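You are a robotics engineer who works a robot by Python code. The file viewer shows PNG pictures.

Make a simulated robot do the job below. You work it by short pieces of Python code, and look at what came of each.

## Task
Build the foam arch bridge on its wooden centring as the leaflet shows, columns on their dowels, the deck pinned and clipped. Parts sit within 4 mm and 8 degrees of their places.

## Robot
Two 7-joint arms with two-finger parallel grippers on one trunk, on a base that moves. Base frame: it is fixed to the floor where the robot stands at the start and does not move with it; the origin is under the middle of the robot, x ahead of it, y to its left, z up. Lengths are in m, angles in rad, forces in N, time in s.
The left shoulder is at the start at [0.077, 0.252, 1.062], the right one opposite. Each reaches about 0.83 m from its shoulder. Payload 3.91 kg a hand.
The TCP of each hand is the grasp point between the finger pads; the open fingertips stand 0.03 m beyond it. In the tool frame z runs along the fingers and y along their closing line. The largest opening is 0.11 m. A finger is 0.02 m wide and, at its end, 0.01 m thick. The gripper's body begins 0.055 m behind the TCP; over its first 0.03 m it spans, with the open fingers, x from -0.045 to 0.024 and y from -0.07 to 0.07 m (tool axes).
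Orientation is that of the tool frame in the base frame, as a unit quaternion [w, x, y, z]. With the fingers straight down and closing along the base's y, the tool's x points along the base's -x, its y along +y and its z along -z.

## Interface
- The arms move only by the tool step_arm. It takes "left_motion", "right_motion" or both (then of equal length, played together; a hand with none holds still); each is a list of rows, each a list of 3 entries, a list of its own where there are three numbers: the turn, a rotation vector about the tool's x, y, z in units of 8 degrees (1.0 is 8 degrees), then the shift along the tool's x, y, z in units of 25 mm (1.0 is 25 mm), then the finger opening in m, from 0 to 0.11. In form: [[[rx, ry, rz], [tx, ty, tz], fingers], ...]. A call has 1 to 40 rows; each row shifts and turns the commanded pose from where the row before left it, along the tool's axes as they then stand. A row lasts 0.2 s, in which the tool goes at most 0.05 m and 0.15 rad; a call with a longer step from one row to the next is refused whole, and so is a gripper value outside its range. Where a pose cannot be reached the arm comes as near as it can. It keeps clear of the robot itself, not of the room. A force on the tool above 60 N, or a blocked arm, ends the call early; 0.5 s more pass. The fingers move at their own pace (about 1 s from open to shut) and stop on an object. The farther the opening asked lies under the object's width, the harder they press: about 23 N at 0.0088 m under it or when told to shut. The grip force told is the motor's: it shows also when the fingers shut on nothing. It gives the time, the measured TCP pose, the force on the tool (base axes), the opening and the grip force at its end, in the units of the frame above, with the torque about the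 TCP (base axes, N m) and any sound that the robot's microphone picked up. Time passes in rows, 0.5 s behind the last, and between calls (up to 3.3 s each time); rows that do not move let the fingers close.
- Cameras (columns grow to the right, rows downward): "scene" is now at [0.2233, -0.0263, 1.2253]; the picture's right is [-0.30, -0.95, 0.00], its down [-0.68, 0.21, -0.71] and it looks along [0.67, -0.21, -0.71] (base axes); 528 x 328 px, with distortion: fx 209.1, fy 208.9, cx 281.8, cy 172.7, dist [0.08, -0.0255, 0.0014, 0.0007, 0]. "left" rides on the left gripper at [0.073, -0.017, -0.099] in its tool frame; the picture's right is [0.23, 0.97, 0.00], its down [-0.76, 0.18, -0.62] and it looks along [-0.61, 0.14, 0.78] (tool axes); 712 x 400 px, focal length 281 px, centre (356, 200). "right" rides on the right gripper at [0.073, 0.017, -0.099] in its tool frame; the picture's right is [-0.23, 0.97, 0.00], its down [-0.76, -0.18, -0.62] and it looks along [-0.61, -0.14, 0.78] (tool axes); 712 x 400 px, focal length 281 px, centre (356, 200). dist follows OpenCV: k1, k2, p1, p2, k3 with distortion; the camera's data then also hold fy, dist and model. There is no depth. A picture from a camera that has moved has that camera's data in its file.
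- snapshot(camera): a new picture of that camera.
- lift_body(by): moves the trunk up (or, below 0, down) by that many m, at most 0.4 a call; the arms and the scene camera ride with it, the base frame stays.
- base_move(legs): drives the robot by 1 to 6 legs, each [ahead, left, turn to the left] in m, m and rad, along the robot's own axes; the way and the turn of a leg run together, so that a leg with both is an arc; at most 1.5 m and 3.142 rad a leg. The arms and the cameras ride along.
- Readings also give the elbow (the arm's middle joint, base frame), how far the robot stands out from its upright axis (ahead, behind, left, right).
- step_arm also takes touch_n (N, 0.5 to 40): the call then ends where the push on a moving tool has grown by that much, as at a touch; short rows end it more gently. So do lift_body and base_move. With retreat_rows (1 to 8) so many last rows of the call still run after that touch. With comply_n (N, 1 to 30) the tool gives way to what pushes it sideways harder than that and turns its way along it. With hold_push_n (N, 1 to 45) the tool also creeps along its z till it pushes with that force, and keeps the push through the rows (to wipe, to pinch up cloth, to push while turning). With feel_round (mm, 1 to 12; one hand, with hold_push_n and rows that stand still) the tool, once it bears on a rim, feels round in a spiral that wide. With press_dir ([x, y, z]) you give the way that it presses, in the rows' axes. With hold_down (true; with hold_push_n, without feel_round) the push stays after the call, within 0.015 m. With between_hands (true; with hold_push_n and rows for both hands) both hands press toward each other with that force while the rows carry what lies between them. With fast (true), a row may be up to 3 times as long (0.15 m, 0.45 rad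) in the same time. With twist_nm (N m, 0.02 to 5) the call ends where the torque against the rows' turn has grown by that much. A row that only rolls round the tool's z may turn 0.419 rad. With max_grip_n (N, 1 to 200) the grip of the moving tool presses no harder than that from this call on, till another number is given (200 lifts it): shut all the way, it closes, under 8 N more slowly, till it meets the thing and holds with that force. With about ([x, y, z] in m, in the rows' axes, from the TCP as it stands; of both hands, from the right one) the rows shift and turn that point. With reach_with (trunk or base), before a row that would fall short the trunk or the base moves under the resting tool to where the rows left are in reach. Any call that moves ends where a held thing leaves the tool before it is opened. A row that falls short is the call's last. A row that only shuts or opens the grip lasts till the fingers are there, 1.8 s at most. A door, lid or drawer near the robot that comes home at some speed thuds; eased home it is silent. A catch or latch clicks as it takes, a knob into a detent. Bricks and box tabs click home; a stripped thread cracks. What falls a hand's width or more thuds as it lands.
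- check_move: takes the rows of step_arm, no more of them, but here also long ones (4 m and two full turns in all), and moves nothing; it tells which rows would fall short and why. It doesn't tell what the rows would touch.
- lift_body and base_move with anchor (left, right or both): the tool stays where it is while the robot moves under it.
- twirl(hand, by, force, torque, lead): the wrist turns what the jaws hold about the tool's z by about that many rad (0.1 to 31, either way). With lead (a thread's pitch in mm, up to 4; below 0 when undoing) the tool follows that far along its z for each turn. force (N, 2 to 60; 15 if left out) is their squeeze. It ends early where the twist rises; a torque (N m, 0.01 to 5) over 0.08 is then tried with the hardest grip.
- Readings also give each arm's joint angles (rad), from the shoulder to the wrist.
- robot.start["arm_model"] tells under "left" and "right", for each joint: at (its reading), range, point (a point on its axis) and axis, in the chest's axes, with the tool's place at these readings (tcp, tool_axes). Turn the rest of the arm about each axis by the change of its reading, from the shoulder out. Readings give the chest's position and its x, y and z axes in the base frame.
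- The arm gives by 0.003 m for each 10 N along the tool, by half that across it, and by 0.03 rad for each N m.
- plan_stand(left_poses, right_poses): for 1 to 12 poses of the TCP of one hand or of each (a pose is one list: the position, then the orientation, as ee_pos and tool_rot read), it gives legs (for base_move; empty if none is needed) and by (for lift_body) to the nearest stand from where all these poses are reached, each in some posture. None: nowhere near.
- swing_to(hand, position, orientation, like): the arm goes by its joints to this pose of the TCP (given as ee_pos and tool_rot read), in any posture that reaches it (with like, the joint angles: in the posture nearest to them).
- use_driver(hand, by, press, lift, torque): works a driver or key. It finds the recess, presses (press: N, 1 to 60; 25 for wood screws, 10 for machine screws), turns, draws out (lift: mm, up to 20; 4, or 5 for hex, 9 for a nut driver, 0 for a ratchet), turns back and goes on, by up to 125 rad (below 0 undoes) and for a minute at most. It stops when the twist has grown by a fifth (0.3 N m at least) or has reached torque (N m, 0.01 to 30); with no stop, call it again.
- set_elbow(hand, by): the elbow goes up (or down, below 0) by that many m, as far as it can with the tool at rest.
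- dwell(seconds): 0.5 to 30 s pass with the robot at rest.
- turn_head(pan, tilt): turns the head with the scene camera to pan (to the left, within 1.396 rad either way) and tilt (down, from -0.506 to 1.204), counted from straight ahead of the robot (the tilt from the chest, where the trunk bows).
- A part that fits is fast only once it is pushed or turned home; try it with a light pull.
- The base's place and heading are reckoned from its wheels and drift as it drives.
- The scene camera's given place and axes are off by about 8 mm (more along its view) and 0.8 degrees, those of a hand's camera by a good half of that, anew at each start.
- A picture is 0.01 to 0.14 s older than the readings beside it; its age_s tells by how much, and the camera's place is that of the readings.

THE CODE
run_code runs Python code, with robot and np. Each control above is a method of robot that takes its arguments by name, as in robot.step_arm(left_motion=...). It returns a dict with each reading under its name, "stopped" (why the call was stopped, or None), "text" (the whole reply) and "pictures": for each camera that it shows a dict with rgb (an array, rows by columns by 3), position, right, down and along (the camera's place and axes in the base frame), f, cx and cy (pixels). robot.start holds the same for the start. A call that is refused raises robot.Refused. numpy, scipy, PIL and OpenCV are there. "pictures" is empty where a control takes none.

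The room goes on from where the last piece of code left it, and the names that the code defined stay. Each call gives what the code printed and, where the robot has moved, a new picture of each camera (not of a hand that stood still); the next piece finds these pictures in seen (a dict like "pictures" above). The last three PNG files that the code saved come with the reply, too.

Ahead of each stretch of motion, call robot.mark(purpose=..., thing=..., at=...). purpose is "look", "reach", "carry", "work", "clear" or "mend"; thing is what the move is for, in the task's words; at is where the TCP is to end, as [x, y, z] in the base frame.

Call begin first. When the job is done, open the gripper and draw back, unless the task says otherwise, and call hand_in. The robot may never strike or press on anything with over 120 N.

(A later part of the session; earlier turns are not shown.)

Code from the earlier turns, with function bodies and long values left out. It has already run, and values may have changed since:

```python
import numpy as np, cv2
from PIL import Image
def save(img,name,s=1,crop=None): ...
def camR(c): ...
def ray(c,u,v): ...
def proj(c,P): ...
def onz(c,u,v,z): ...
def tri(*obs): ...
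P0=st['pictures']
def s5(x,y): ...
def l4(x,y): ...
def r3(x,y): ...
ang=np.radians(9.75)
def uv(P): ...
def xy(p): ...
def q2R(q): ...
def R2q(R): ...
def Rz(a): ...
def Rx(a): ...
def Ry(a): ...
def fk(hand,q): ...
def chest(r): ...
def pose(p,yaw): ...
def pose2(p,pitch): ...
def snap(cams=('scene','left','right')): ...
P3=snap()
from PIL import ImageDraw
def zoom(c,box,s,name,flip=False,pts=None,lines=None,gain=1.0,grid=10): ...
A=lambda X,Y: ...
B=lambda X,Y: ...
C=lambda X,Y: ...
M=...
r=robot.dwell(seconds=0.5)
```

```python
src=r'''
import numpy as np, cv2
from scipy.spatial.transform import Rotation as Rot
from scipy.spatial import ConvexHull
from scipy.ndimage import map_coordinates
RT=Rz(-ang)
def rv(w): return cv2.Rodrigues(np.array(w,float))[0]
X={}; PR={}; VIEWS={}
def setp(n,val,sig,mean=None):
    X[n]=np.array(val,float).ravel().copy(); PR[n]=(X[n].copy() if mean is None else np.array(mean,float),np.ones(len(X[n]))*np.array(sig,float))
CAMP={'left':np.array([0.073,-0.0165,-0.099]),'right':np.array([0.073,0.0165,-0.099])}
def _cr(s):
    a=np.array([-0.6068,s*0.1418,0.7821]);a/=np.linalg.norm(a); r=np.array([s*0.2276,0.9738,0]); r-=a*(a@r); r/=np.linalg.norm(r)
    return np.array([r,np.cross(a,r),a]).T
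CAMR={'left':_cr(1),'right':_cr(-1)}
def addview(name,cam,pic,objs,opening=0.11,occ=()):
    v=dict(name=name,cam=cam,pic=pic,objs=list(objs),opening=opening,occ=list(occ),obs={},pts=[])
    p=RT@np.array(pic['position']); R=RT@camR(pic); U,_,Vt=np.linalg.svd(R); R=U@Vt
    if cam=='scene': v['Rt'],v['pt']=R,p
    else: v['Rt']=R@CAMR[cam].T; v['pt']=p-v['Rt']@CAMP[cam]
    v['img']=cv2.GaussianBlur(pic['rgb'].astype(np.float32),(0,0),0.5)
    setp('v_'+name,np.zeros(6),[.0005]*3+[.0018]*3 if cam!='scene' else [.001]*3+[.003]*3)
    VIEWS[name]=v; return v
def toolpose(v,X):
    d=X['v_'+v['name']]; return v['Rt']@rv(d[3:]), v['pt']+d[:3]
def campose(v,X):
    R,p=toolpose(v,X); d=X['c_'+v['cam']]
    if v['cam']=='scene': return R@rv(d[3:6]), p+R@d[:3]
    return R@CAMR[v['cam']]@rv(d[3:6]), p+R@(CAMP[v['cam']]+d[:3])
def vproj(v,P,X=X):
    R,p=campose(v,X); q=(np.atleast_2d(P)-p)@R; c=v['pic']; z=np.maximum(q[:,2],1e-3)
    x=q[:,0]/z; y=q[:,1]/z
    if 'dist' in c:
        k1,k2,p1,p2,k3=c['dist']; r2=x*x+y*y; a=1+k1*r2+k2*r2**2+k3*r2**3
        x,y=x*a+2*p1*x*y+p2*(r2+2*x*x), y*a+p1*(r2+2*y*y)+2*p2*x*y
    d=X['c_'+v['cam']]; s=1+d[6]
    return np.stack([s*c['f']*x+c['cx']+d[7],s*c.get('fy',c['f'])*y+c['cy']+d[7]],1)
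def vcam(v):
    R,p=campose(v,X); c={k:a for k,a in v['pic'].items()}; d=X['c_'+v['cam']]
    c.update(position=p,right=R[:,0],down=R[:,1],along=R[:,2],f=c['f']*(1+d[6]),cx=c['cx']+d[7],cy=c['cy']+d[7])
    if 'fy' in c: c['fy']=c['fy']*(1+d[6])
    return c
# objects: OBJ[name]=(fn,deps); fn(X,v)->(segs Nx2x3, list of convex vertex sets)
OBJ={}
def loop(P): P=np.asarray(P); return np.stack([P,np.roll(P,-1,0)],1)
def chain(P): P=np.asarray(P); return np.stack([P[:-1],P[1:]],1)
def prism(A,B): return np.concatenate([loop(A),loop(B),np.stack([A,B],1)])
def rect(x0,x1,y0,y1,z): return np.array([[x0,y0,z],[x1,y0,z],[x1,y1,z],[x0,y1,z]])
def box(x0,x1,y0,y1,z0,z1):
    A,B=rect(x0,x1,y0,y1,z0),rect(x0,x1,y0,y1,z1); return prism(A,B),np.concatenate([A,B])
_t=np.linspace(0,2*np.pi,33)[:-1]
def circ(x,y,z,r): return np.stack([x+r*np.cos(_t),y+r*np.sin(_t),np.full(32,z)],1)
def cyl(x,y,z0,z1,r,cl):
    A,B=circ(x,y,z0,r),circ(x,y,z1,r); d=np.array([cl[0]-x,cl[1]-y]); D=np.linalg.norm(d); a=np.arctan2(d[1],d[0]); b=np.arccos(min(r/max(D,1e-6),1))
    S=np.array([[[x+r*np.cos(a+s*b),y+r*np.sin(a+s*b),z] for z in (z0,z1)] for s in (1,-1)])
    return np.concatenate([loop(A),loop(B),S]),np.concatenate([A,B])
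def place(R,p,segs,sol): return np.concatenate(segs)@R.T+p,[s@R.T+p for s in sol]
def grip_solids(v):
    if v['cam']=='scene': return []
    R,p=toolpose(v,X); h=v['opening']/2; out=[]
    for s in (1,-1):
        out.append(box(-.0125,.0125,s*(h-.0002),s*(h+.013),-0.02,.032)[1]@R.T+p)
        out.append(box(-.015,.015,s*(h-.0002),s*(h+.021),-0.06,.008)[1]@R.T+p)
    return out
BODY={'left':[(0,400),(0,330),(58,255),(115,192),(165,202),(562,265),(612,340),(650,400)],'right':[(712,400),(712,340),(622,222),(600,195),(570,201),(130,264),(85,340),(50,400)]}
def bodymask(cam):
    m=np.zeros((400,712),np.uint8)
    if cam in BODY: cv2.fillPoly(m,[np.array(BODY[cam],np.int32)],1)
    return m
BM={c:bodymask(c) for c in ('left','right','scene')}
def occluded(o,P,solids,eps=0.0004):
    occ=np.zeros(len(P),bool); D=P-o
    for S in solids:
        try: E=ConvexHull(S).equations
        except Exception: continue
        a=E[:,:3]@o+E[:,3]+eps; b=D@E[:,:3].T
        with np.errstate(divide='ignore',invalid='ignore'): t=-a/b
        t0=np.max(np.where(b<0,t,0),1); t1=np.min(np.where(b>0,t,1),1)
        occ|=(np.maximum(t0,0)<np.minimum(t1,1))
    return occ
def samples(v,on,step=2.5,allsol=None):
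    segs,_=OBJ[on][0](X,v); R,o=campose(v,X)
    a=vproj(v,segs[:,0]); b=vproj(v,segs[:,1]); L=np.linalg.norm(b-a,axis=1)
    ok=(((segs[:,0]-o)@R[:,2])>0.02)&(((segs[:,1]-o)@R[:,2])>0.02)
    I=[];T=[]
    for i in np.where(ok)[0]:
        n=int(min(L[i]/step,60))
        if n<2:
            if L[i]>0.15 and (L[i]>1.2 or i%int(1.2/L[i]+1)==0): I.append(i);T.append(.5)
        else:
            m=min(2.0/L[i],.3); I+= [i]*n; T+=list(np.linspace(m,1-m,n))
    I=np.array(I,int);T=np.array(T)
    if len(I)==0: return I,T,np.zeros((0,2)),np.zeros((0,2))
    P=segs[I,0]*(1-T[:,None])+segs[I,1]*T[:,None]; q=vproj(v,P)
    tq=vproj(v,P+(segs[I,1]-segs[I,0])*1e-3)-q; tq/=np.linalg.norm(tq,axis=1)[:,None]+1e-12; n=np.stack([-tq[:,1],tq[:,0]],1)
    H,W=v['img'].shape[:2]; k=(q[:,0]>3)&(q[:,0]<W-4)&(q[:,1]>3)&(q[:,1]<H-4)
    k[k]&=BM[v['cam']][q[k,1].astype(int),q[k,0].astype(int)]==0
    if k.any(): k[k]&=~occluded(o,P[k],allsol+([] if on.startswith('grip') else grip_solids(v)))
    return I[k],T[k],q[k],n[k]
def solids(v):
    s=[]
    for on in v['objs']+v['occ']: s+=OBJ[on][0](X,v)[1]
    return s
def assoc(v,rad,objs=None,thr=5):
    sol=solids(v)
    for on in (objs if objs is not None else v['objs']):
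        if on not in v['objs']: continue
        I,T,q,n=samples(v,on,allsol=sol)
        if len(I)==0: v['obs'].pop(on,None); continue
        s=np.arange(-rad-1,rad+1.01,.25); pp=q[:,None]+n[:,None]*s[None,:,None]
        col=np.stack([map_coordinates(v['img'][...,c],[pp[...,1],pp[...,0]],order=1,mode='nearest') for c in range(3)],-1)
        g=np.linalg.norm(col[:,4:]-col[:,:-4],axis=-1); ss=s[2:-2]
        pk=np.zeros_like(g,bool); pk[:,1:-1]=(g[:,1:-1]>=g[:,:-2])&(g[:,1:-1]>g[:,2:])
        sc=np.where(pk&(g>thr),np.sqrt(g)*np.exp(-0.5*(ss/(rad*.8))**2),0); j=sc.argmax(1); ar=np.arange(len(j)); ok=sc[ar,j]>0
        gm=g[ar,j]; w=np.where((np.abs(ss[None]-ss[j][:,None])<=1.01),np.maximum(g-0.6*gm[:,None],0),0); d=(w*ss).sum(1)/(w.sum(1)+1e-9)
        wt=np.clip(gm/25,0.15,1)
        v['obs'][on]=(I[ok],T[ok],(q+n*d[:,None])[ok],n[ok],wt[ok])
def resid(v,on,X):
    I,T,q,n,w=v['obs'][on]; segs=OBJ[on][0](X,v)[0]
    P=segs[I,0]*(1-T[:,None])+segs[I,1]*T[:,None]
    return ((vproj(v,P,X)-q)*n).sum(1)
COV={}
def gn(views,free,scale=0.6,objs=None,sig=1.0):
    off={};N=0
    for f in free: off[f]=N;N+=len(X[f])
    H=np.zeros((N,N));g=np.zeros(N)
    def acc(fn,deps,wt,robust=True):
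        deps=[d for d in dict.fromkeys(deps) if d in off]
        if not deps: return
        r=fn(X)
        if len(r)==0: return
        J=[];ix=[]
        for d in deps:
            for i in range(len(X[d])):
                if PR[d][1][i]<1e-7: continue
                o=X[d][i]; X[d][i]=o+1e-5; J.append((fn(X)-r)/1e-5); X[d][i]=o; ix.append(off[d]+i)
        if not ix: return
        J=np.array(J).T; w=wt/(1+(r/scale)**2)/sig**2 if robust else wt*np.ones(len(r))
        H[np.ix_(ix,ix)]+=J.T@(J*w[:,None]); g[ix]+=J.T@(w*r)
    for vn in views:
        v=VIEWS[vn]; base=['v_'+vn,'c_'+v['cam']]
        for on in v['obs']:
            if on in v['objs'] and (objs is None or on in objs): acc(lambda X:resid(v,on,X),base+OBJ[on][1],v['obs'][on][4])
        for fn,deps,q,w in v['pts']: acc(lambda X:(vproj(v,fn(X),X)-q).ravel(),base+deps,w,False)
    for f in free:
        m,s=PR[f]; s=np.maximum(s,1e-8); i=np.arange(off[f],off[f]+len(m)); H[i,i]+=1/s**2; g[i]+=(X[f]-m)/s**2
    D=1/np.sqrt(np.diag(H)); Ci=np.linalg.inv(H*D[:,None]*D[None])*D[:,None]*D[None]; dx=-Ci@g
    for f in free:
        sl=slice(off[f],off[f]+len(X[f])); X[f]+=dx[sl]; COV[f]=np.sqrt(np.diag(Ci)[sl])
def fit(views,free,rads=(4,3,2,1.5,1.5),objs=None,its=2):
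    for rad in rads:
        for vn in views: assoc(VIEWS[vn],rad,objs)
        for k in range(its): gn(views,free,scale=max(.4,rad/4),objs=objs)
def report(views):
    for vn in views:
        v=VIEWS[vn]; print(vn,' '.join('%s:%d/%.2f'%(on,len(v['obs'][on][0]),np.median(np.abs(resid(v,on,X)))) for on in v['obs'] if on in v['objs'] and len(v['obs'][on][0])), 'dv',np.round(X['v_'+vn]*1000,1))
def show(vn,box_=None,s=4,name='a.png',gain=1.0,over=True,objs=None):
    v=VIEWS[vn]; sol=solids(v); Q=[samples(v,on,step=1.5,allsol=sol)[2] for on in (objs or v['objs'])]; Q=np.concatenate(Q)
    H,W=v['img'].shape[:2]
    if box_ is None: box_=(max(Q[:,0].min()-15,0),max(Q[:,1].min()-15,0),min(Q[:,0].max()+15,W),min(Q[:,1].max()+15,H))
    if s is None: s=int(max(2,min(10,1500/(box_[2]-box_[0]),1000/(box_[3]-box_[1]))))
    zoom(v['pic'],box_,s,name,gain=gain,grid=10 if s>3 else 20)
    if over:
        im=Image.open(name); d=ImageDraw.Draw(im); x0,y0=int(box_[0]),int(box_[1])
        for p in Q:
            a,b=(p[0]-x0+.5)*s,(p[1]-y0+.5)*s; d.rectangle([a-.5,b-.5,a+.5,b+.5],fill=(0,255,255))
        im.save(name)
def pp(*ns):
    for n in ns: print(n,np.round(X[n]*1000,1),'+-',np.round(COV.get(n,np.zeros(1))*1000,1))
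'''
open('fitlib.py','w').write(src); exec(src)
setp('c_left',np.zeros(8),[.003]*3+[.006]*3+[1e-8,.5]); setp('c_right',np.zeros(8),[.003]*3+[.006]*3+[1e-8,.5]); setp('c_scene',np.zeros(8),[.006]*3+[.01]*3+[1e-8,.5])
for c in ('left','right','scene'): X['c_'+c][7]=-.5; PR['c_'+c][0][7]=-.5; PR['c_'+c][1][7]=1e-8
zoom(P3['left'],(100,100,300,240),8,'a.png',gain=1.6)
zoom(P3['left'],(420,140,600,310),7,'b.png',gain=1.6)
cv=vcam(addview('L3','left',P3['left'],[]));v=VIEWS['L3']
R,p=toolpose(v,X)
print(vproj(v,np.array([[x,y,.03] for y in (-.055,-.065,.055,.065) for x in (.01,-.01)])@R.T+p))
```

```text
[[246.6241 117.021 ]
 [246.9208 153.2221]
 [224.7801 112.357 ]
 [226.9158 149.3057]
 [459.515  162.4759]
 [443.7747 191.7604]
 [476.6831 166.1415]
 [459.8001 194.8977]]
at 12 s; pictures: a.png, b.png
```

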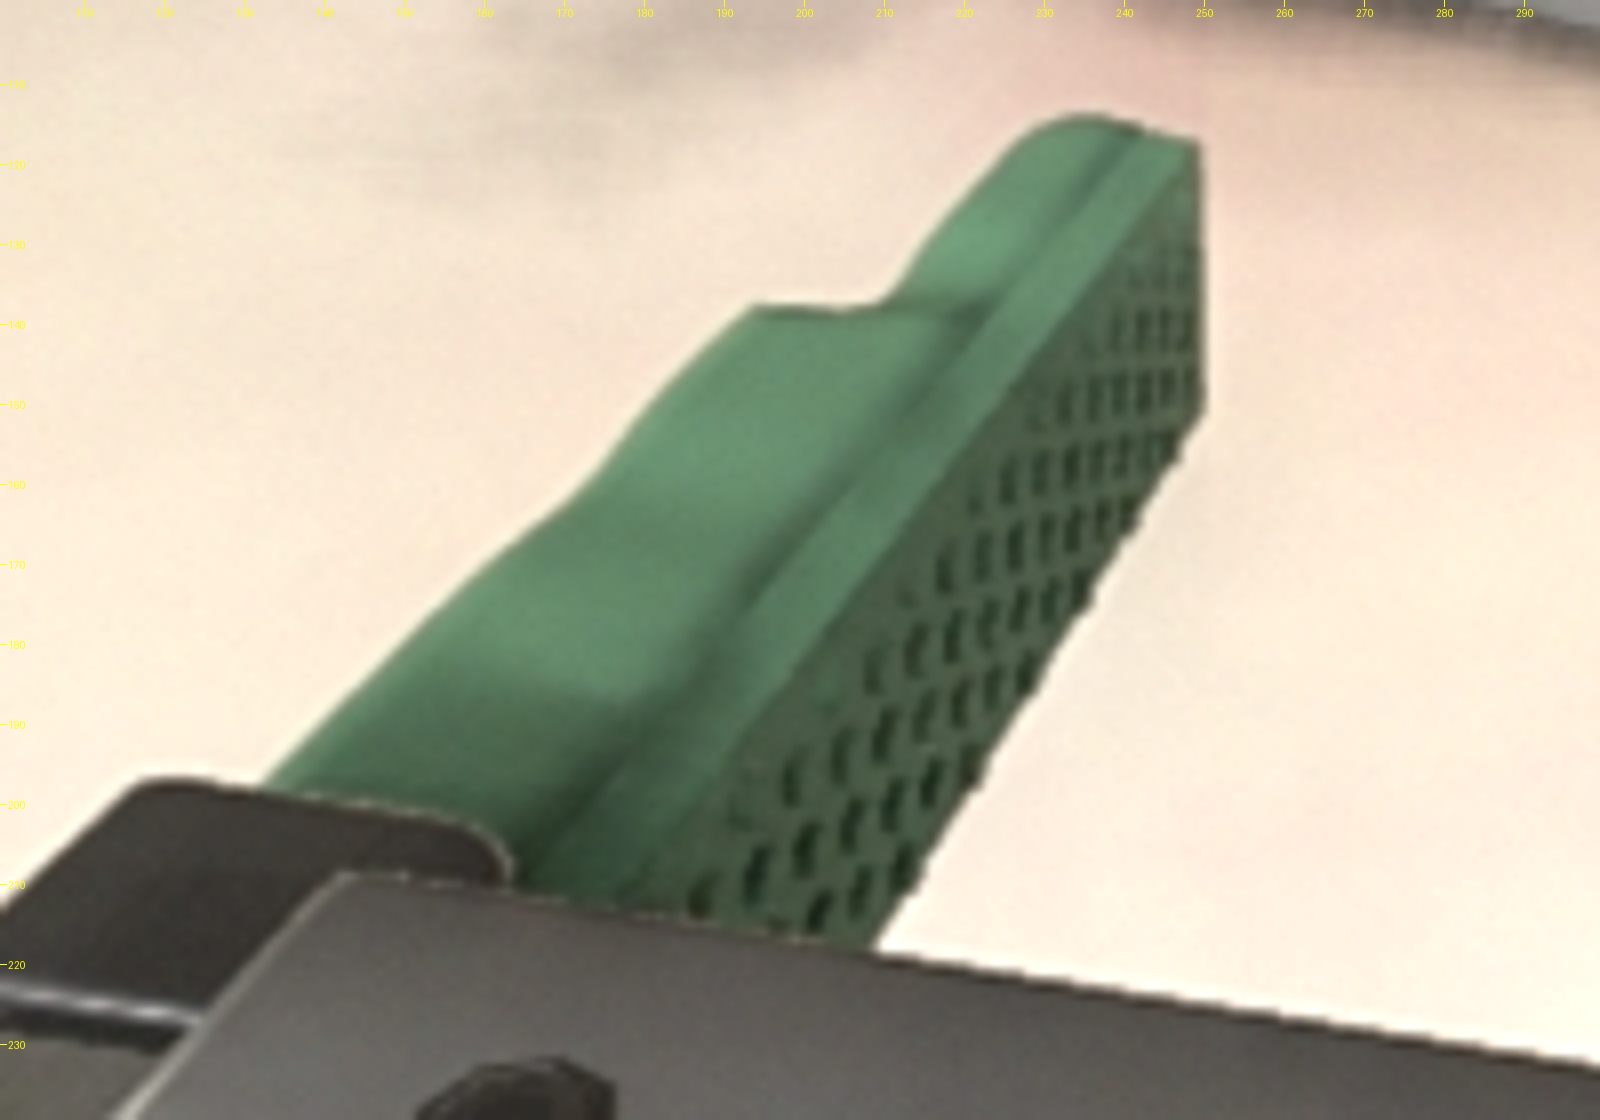

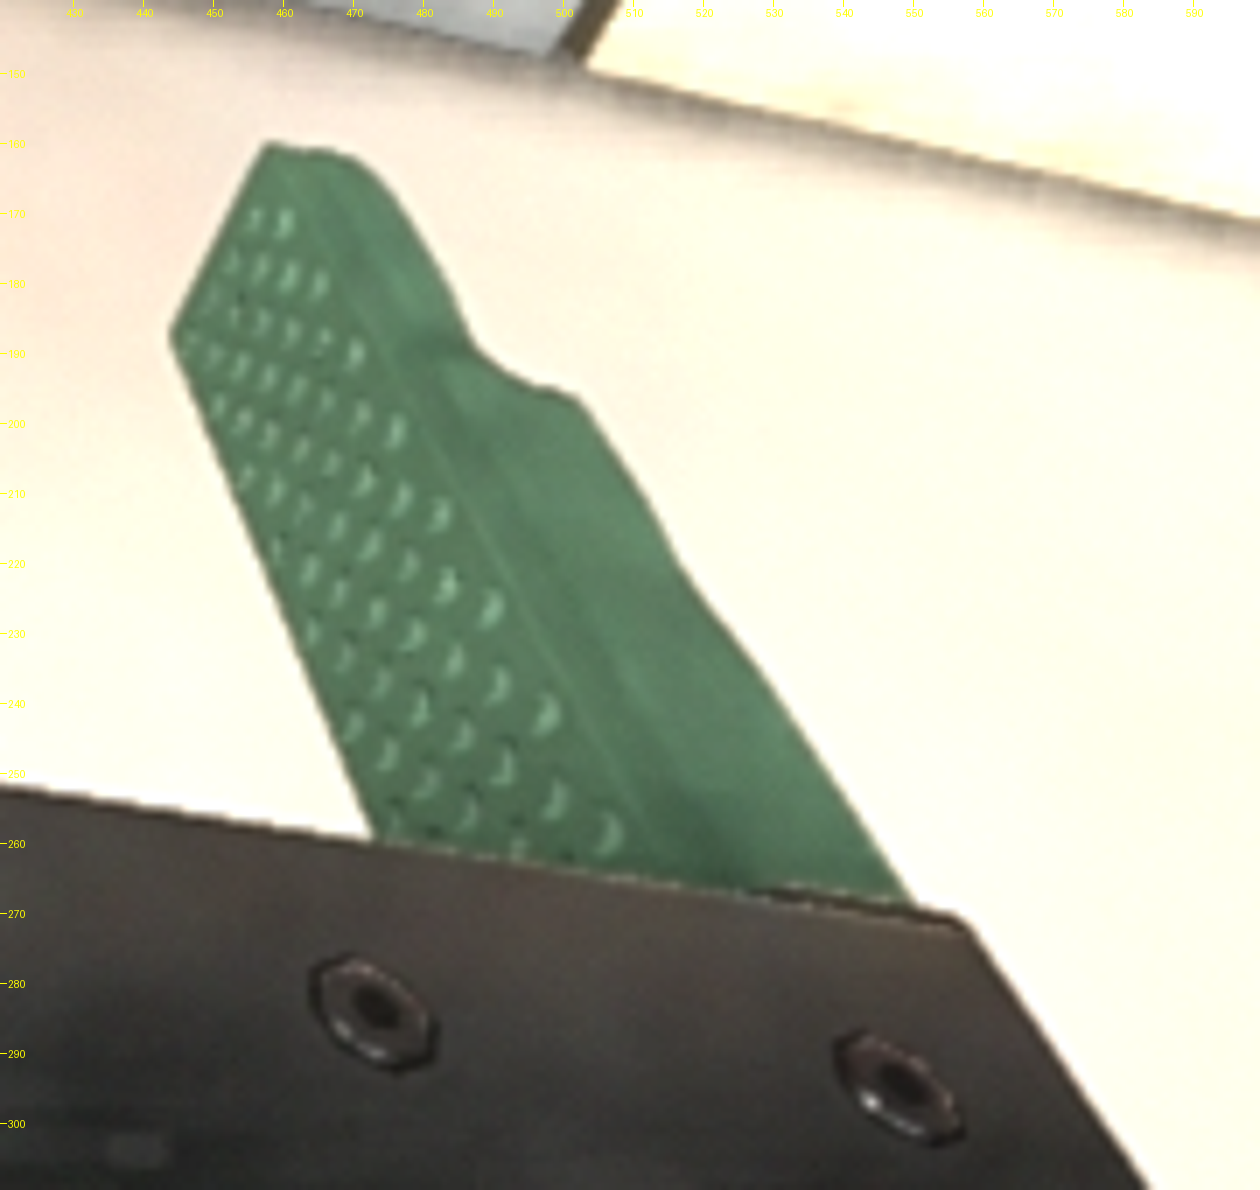

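```python
zoom(P0['right'],(130,140,290,310),7,'a.png',gain=1.6)
zoom(P0['right'],(420,95,600,270),7,'b.png',gain=1.6)
zoom(P3['left'],(140,220,290,275),7,'c.png',gain=1.6)
```

```text
at 12 s; pictures: a.png, b.png, c.png
```

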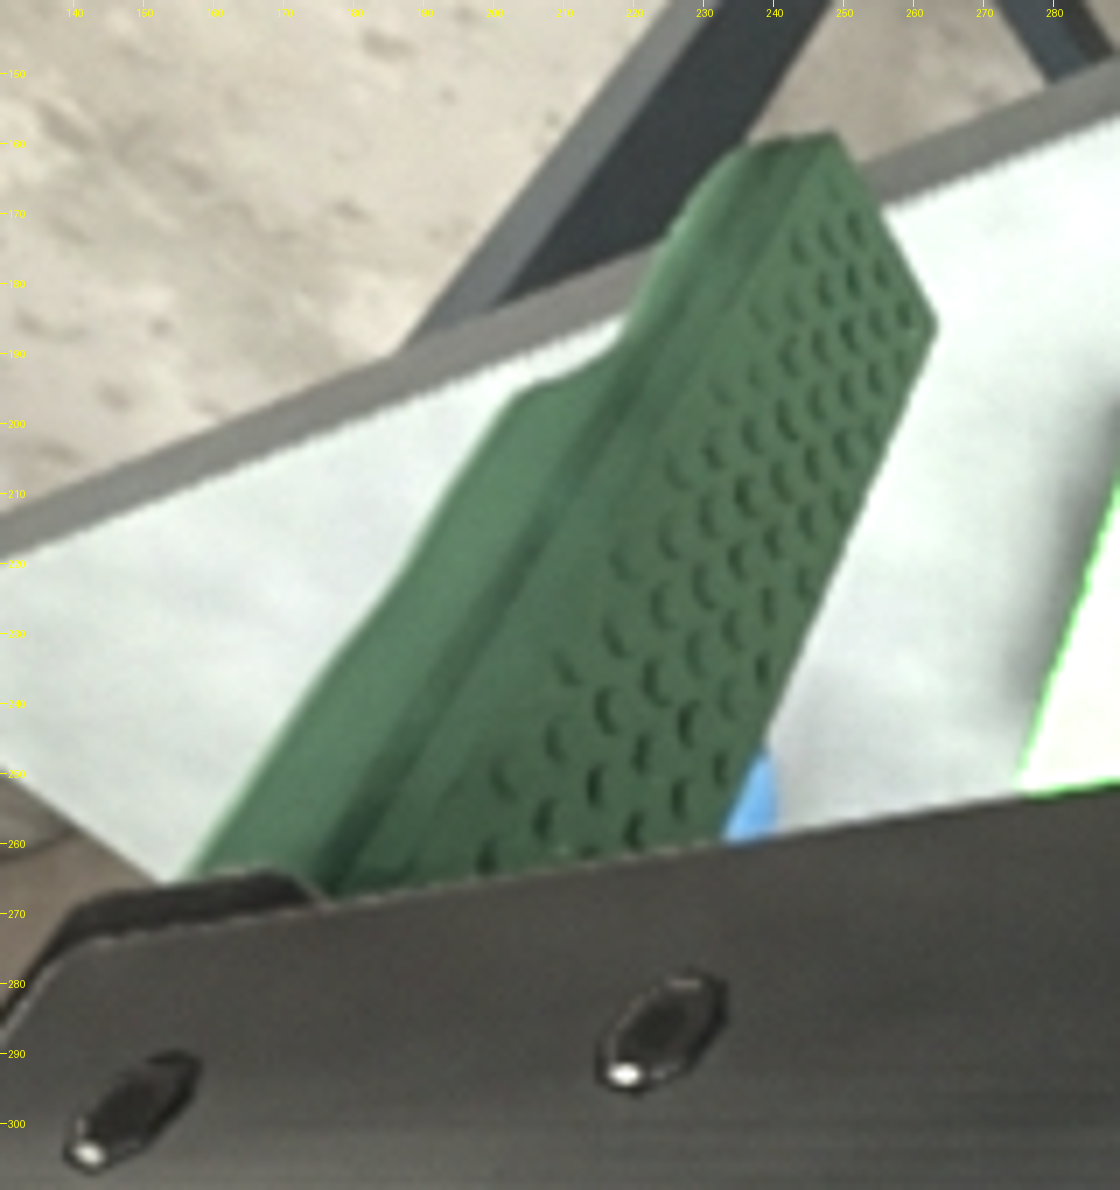

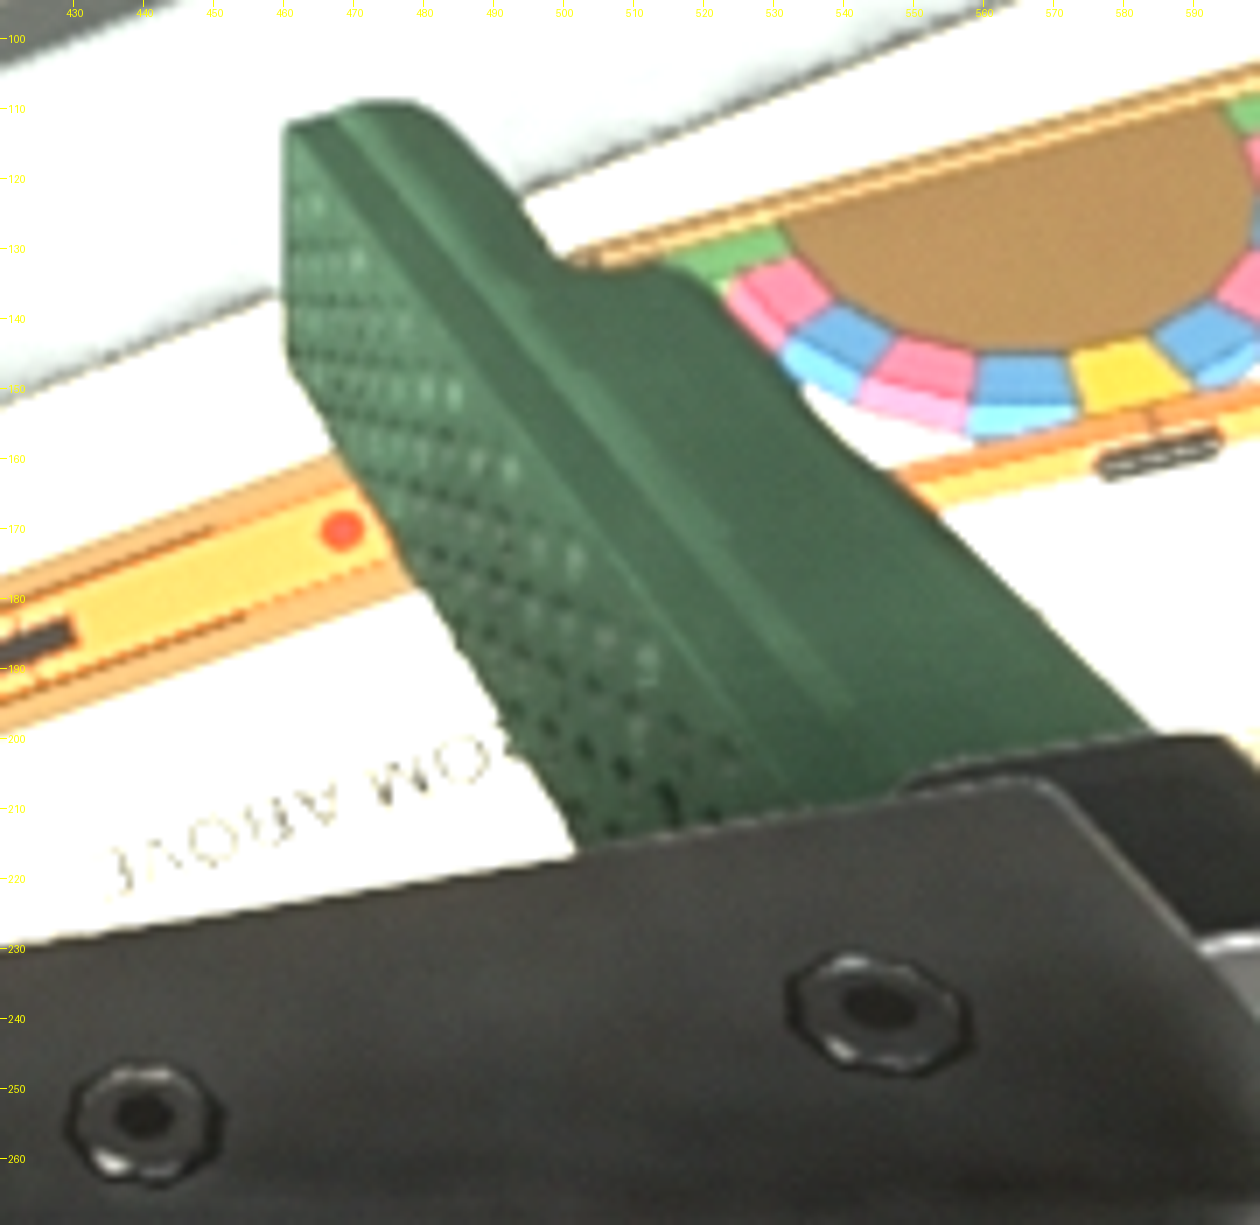

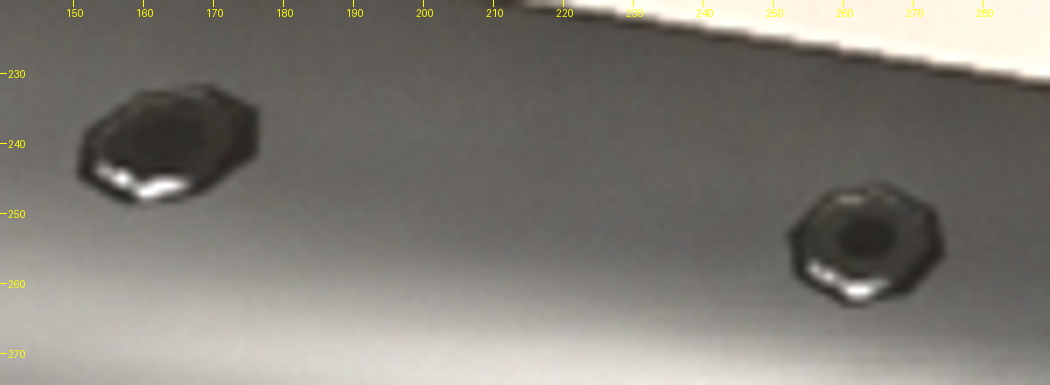

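```python
src2=r'''
def sh_blk(X,cl,k='blk'):
    hi,ho,h,hd=X[k]; A,B=rect(-hd,hd,-hi,hi,0),rect(-hd,hd,-ho,ho,h); return [prism(A,B)],[np.concatenate([A,B])]
def sh_key(X,cl): return sh_blk(X,cl,'key')
def sh_abut(X,cl):
    hw,hl,h,yo,r=X['abut']; s,S=box(-hw,hw,-hl,hl,0,h); return [s,loop(circ(0,yo,h,r))],[S]
def sh_plank(X,cl):
    hw,hl,h,y1,y2,r=X['plank']; s,S=box(-hw,hw,-hl,hl,0,h); return [s,loop(circ(0,y1,h,r)),loop(circ(0,y2,h,r))],[S]
def sh_col(X,cl):
    r,h,rh=X['col']; s,S=cyl(0,0,0,h,r,cl); return [s,loop(circ(0,0,h,rh))],[S]
def sh_dow(X,cl):
    r,h=X['dow']; s,S=cyl(0,0,-h,0,r,cl); return [s],[S]
def sh_pin(X,cl):
    r,h,r2,h2=X['pin']; s,S=cyl(0,0,-h,0,r,cl); s2,S2=cyl(0,0,-h-h2,-h,r2,cl); return [s,s2],[S,S2]
def sh_clip(X,cl):
    hw,hl,h=X['clip'][:3]; s,S=box(-hw,hw,-hl,hl,-h,0); return [s],[S]
def sh_rack(X,cl):
    hw,hl,h=X['rack']; s,S=box(-hw,hw,-hl,hl,0,h); return [s],[S]
def sh_plate(X,cl):
    hw,hl,h,sa,sb,sr=X['plate']; s,S=box(-hw,hw,-hl,hl,0,h); return [s]+[loop(circ(i*sa,j*sb,h+.0007,sr)) for i in (1,-1) for j in (1,-1)],[S]
def sh_kerb(X,cl):
    w,e,b0,t,k=X['kerb']; h=X['plate'][2]; segs=[];sol=[]
    for s in (1,-1):
        for bx in ((-w-t,w+t,s*e,s*(e+t)),(w,w+t,s*b0,s*e),(-w-t,-w,s*b0,s*e)):
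            a,S=box(*bx,h,h+k); segs.append(a); sol.append(S)
    return segs,sol
_th=np.radians(np.arange(0,181,20))
def sh_cen(X,cl):
    R,zc,af,ab,lh,lt=X['cen']; h=X['plate'][2]
    def poly(a,R,z0): return np.array([[a,R,z0]]+[[a,R*np.cos(t),zc+R*np.sin(t)] for t in _th]+[[a,-R,z0]])
    F,B_=poly(af,R,h),poly(ab,R,h); L1,L2=poly(ab,R+lh,zc-1e-4),poly(ab+lt,R+lh,zc-1e-4)
    return [loop(F),chain(B_),chain(L1),chain(L2)],[np.concatenate([F,poly(ab+lt,R,h)]),np.concatenate([L1,L2])]
SH=dict(blk=(sh_blk,['blk']),key=(sh_key,['key']),abut=(sh_abut,['abut']),plank=(sh_plank,['plank']),col=(sh_col,['col']),dow=(sh_dow,['dow']),pin=(sh_pin,['pin']),clip=(sh_clip,['clip']),rack=(sh_rack,['rack']),plate=(sh_plate,['plate']),kerb=(sh_kerb,['kerb','plate']),cen=(sh_cen,['cen','plate']))
INFO={}
def opose(name,X=X,v=None):
    i=INFO[name]; d=X[i['p']]; R=rv(d[3:])@i['R0']; p=d[:3].copy()
    if i['hand']:
        if v is None: return R,p
        Rt,pt=toolpose(v,X); return Rt@R,pt+Rt@p
    p[2]+=X['zt'][0]; return R,p
def mkobj(name,shape,p=None,R0=np.eye(3),sig=None,hand=False,pname=None):
    pn=pname or 'p_'+name
    if p is not None: setp(pn,list(p)+[0,0,0],sig if sig is not None else [.02,.02,0,0,0,.3])
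    INFO[name]=dict(p=pn,R0=np.array(R0),hand=hand,shape=shape)
    def fn(X,v):
        R,p=opose(name,X,v); cl=R.T@(campose(v,X)[1]-p); return place(R,p,*SH[shape][0](X,cl))
    OBJ[name]=(fn,[pn]+([] if hand else ['zt'])+SH[shape][1])
def yawof(name): R,p=opose(name); return np.degrees(np.arctan2(R[1,0],R[0,0]))
def po(*ns):
    for n in ns:
        R,p=opose(n); print(n,np.round(p,4),'rot',np.round(np.degrees(Rot.from_matrix(R).as_rotvec()),1),'sd',np.round(COV.get(INFO[n]['p'],np.zeros(1))*1000,1))
def finger_pts(vn):
    v=VIEWS[vn]; cam=v['cam']
    q={'left':[(249.3,117.2),(250.2,150.5),(457.5,159.7),(443.6,187.2),(163.5,240.0),(263.3,254.3),(473.0,284.3),(548.1,295.0)],
       'right':[(248.6,158.2),(263.5,186.0),(460.1,112.0),(460.2,146.5),(148.4,298.1),(224.0,286.9),(440.3,255.1),(545.1,239.4)]}[cam]
    def fn(X):
        w,h,z,sx,sz,a,b=X['fing']; R,p=toolpose(v,X)
        return np.array([[w,-h,z],[-w,-h,z],[w,h,z],[-w,h,z],[sx,-b,sz],[sx,-a,sz],[sx,a,sz],[sx,b,sz]])@R.T+p
    v['pts'].append((fn,['fing'],np.array(q),4.0))
'''
open('fitlib2.py','w').write(src2); exec(src2)
setp('zt',[0.797],.01)
setp('fing',[.0095,.0545,.03,.024,-.06,.025,.05],[.001,.001,.0005,.003,.01,.01,.01])
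setp('blk',[.0215,.027,.033,.025],.004); setp('key',[.0215,.027,.033,.025],.004)
setp('abut',[.025,.05,.022,.02,.0055],.005); setp('plank',[.025,.1,.012,.083,-.083,.0055],.005); setp('col',[.02,.16,.0055],.005)
setp('dow',[.005,.05],[.001,0]); setp('pin',[.012,.015,.005,.03],[.002,.005,.001,0]); setp('clip',[.012,.03,.012],.004); setp('rack',[.025,.152,.02],.005)
setp('plate',[.05,.25,.008,.038,.237,.004],.004); setp('kerb',[.026,.222,.197,.004,.004],.004); setp('cen',[.123,.03,-.029,.026,.005,.004],.005)
mkobj('plate','plate',(.653,-.638,0)); mkobj('kerb','kerb',pname='p_plate'); mkobj('cen','cen',pname='p_plate')
for n in ('L3','R3','S3'): addview(n,{'L':'left','R':'right','S':'scene'}[n[0]],P3[{'L':'left','R':'right','S':'scene'}[n[0]]],[])
finger_pts('L3');finger_pts('R3')
vn_of={id(P3['left']):'L3',id(P3['right']):'R3',id(P3['scene']):'S3'}
for k,o in M.items():
    setp('m_'+k,uv(tri(*o)[0]),.05)
    for c,a,b in o: VIEWS[vn_of[id(c)]]['pts'].append(((lambda X,k=k:X['m_'+k]),['m_'+k],np.array([[a,b]]),2.0))
CAL=['c_left','c_right','c_scene','fing']
for i in range(5): gn(['L3','R3','S3'],CAL+['m_'+k for k in M]+['v_L3','v_R3','v_S3'])
pp(*CAL)
for k in M: print(k,X['m_'+k])
for vn in ('L3','R3'):
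    v=VIEWS[vn]; fn,d,q,w=v['pts'][0]; print(np.round(vproj(v,fn(X))-q,1).ravel())
```

```text
c_left [  -0.5    1.2   -2.7    3.9   -9.     6.8    0.  -500. ] +- [0.9 0.4 1.5 3.9 2.4 1.4 0.  0. ]
c_right [  -2.7    1.6   -0.5   -3.6   -1.4    1.     0.  -500. ] +- [0.9 0.4 1.4 3.7 2.5 1.3 0.  0. ]
c_scene [   0.8    1.7    4.2    3.7   -0.5   -2.1    0.  -500. ] +- [4.5 4.4 3.  6.4 6.  4.3 0.  0. ]
fing [  9.3  54.5  30.1  22.  -61.2  24.8  45.1] +- [0.1 0.6 0.5 0.7 1.1 0.4 0.7]
sRF [ 0.6172 -0.8736  0.8093]
sRB [ 0.693  -0.8735  0.8094]
sLF [ 0.6172 -0.4051  0.8054]
sLB [ 0.694  -0.4051  0.8054]
cRF [ 0.6048 -0.8852  0.809 ]
cRB [ 0.7035 -0.8853  0.8105]
cLB [ 0.7059 -0.3923  0.8045]
d2 [ 0.531  -0.8546  0.8536]
d1 [ 0.5362 -0.7997  0.8532]
p2 [ 0.5408 -0.7451  0.8543]
p1 [ 0.5458 -0.6904  0.8541]
col1 [ 0.8148 -0.4611  0.9583]
col2 [ 0.766  -0.5881  0.9588]
fBL [ 0.6266 -0.5191  0.8071]
fBR [ 0.6249 -0.7626  0.8131]
pc1 [ 0.7928 -0.4175  0.8311]
pc2 [ 0.7784 -0.3659  0.833 ]
pc3 [ 0.8264 -0.3527  0.8332]
bb1 [ 0.7504 -0.8237  0.8322]
bb2 [ 0.7787 -0.8634  0.8349]
bb3 [ 0.8208 -0.8316  0.837 ]
bb4 [ 0.7901 -0.7913  0.836 ]
rk1 [ 0.5041 -0.8772  0.823 ]
rk2 [ 0.553  -0.8816  0.8263]
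rk3 [ 0.531  -0.5766  0.8194]
rk4 [ 0.5805 -0.5812  0.8207]
[ 0.1 -0.2 -0.4 -0.1  0.1  0.1 -0.1  0.   0.1 -0.   0.1  0.   0.1  0.1 -0.2  0.1]
[-0.1  0.   0.1 -0.  -0.1  0.3 -0.1  0.1 -0.1 -0.   0.1 -0.  -0.  -0.1  0.1  0.1]
at 12 s; pictures: none, as the robot has not moved
```

```python
X['zt'][0]=0.800
def escore(views,on):
    tot=0;n=0
    for vn in views:
        v=VIEWS[vn]
        if on not in v['objs']: continue
        I,T,q,nn=samples(v,on,step=2,allsol=OBJ[on][0](X,v)[1])
        if len(I)==0: continue
        f=lambda p:np.stack([map_coordinates(v['img'][...,c],[p[:,1],p[:,0]],order=1,mode='nearest') for c in range(3)],-1)
        g=np.linalg.norm(f(q+nn*1.2)-f(q-nn*1.2),axis=1); tot+=np.sqrt(g).sum(); n+=len(g)
    return tot/max(n,1)
def yawsearch(views,on,yaws=range(0,180,15),rads=(5,3,2,1.5)):
    pn=INFO[on]['p']; x0=X[pn].copy(); res=[]
    for y in yaws:
        X[pn]=x0.copy(); X[pn][5]=np.radians(y); PR[pn][0][5]=X[pn][5]
        fit(views,[pn],rads=rads,objs=[on],its=1); res.append((escore(views,on),X[pn].copy()))
    res.sort(key=lambda a:-a[0]); X[pn]=res[0][1].copy(); PR[pn][0][:]=X[pn]
    print(on,[(round(s,2),int(np.degrees(x[5])%180)) for s,x in res[:7]],X[pn][:2])
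sc=vcam(VIEWS['S3'])
init=dict(pinkA=(123.5,211.5),pinkB=(146,223.5),blueA=(106,236.5),blueM=(196.7,226),pinkC=(234.5,188),pinkD=(322.5,184.3),blueB=(353,183.5))
for n,q in init.items(): mkobj(n,'blk',list(onz(sc,*q,.834)[:2])+[0])
mkobj('col1','col',(.815,-.461,0),sig=[.02,.02,0,0,0,0]);mkobj('col2','col',(.766,-.588,0),sig=[.02,.02,0,0,0,0])
a=onz(sc,156.3,205.3,.812);b=onz(sc,206.2,196,.812); print(a,b,np.linalg.norm(a-b))
mkobj('plank2','plank',list((a+b)[:2]/2)+[0]); X['p_plank2'][5]=PR['p_plank2'][0][5]=np.arctan2((a-b)[1],(a-b)[0])-np.pi/2
mkobj('rack','rack',(.542,-.729,0)); X['p_rack'][5]=-0.09
for n,k in (('dow1','d1'),('dow2','d2'),('pin1','p1'),('pin2','p2')): mkobj(n,n[:3],list(X['m_'+k][:2])+[0.054],sig=[.01,.01,.005,0,0,0])
a=onz(vcam(VIEWS['R3']),563.5,46,.833); mkobj('clip','clip',list(a[:2])+[.033],sig=[.01,.01,.005,0,0,.1]); X['p_clip'][5]=-.09
X['p_plate'][:2]=(.655,-.639); X['plate'][:]=[.05,.247,.008,.038,.2345,.004]
small=['rack','dow1','dow2','pin1','pin2','clip']
VIEWS['S3']['objs']=['plate','kerb','cen','col1','col2','plank2']+list(init)+small
VIEWS['R3']['objs']=['plate','kerb','cen','col1','col2','pinkC','pinkD','blueB']+small
VIEWS['L3']['objs']=['col1','plank2','pinkA','pinkB','blueA','pinkC']
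V3=['S3','R3','L3']
for n in init: yawsearch(V3,n)
show('S3',(80,145,415,275),5,'a.png');show('R3',(380,0,712,230),5,'b.png');show('L3',(110,0,550,110),4,'c.png')
```

```text
[ 0.7815 -0.1155  0.812 ] [ 0.8025 -0.2796  0.812 ] 0.16541948021756914
pinkA [(np.float32(9.2), 106), (np.float32(8.8), 103), (np.float32(8.63), 110), (np.float32(6.58), 17), (np.float32(6.39), 8), (np.float32(6.1), 27), (np.float32(5.47), 40)] [ 0.7457 -0.0327]
pinkB [(np.float32(10.64), 12), (np.float32(10.63), 12), (np.float32(8.29), 20), (np.float32(8.07), 96), (np.float32(8.03), 105), (np.float32(7.19), 114), (np.float32(6.18), 174)] [ 0.6913 -0.1199]
blueA [(np.float32(8.97), 90), (np.float32(8.95), 91), (np.float32(8.87), 88), (np.float32(7.67), 1), (np.float32(7.45), 6), (np.float32(6.89), 173), (np.float32(5.8), 27)] [ 0.6635 -0.0205]
blueM [(np.float32(8.82), 19), (np.float32(8.78), 18), (np.float32(8.77), 18), (np.float32(8.67), 22), (np.float32(8.39), 108), (np.float32(8.34), 111), (np.float32(8.26), 105)] [ 0.6625 -0.2749]
pinkC [(np.float32(9.32), 15), (np.float32(9.3), 14), (np.float32(9.26), 17), (np.float32(7.85), 105), (np.float32(7.73), 113), (np.float32(7.62), 98), (np.float32(6.14), 36)] [ 0.8096 -0.3853]
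pinkD [(np.float32(6.96), 166), (np.float32(6.93), 168), (np.float32(6.6), 171), (np.float32(6.37), 81), (np.float32(6.21), 74), (np.float32(6.21), 73), (np.float32(6.2), 58)] [ 0.7892 -0.7099]
blueB [(np.float32(8.3), 127), (np.float32(8.3), 127), (np.float32(8.0), 122), (np.float32(7.37), 39), (np.float32(7.29), 32), (np.float32(7.15), 138), (np.float32(6.8), 25)] [ 0.7868 -0.8272]
at 12 s; pictures: a.png, b.png, c.png
```

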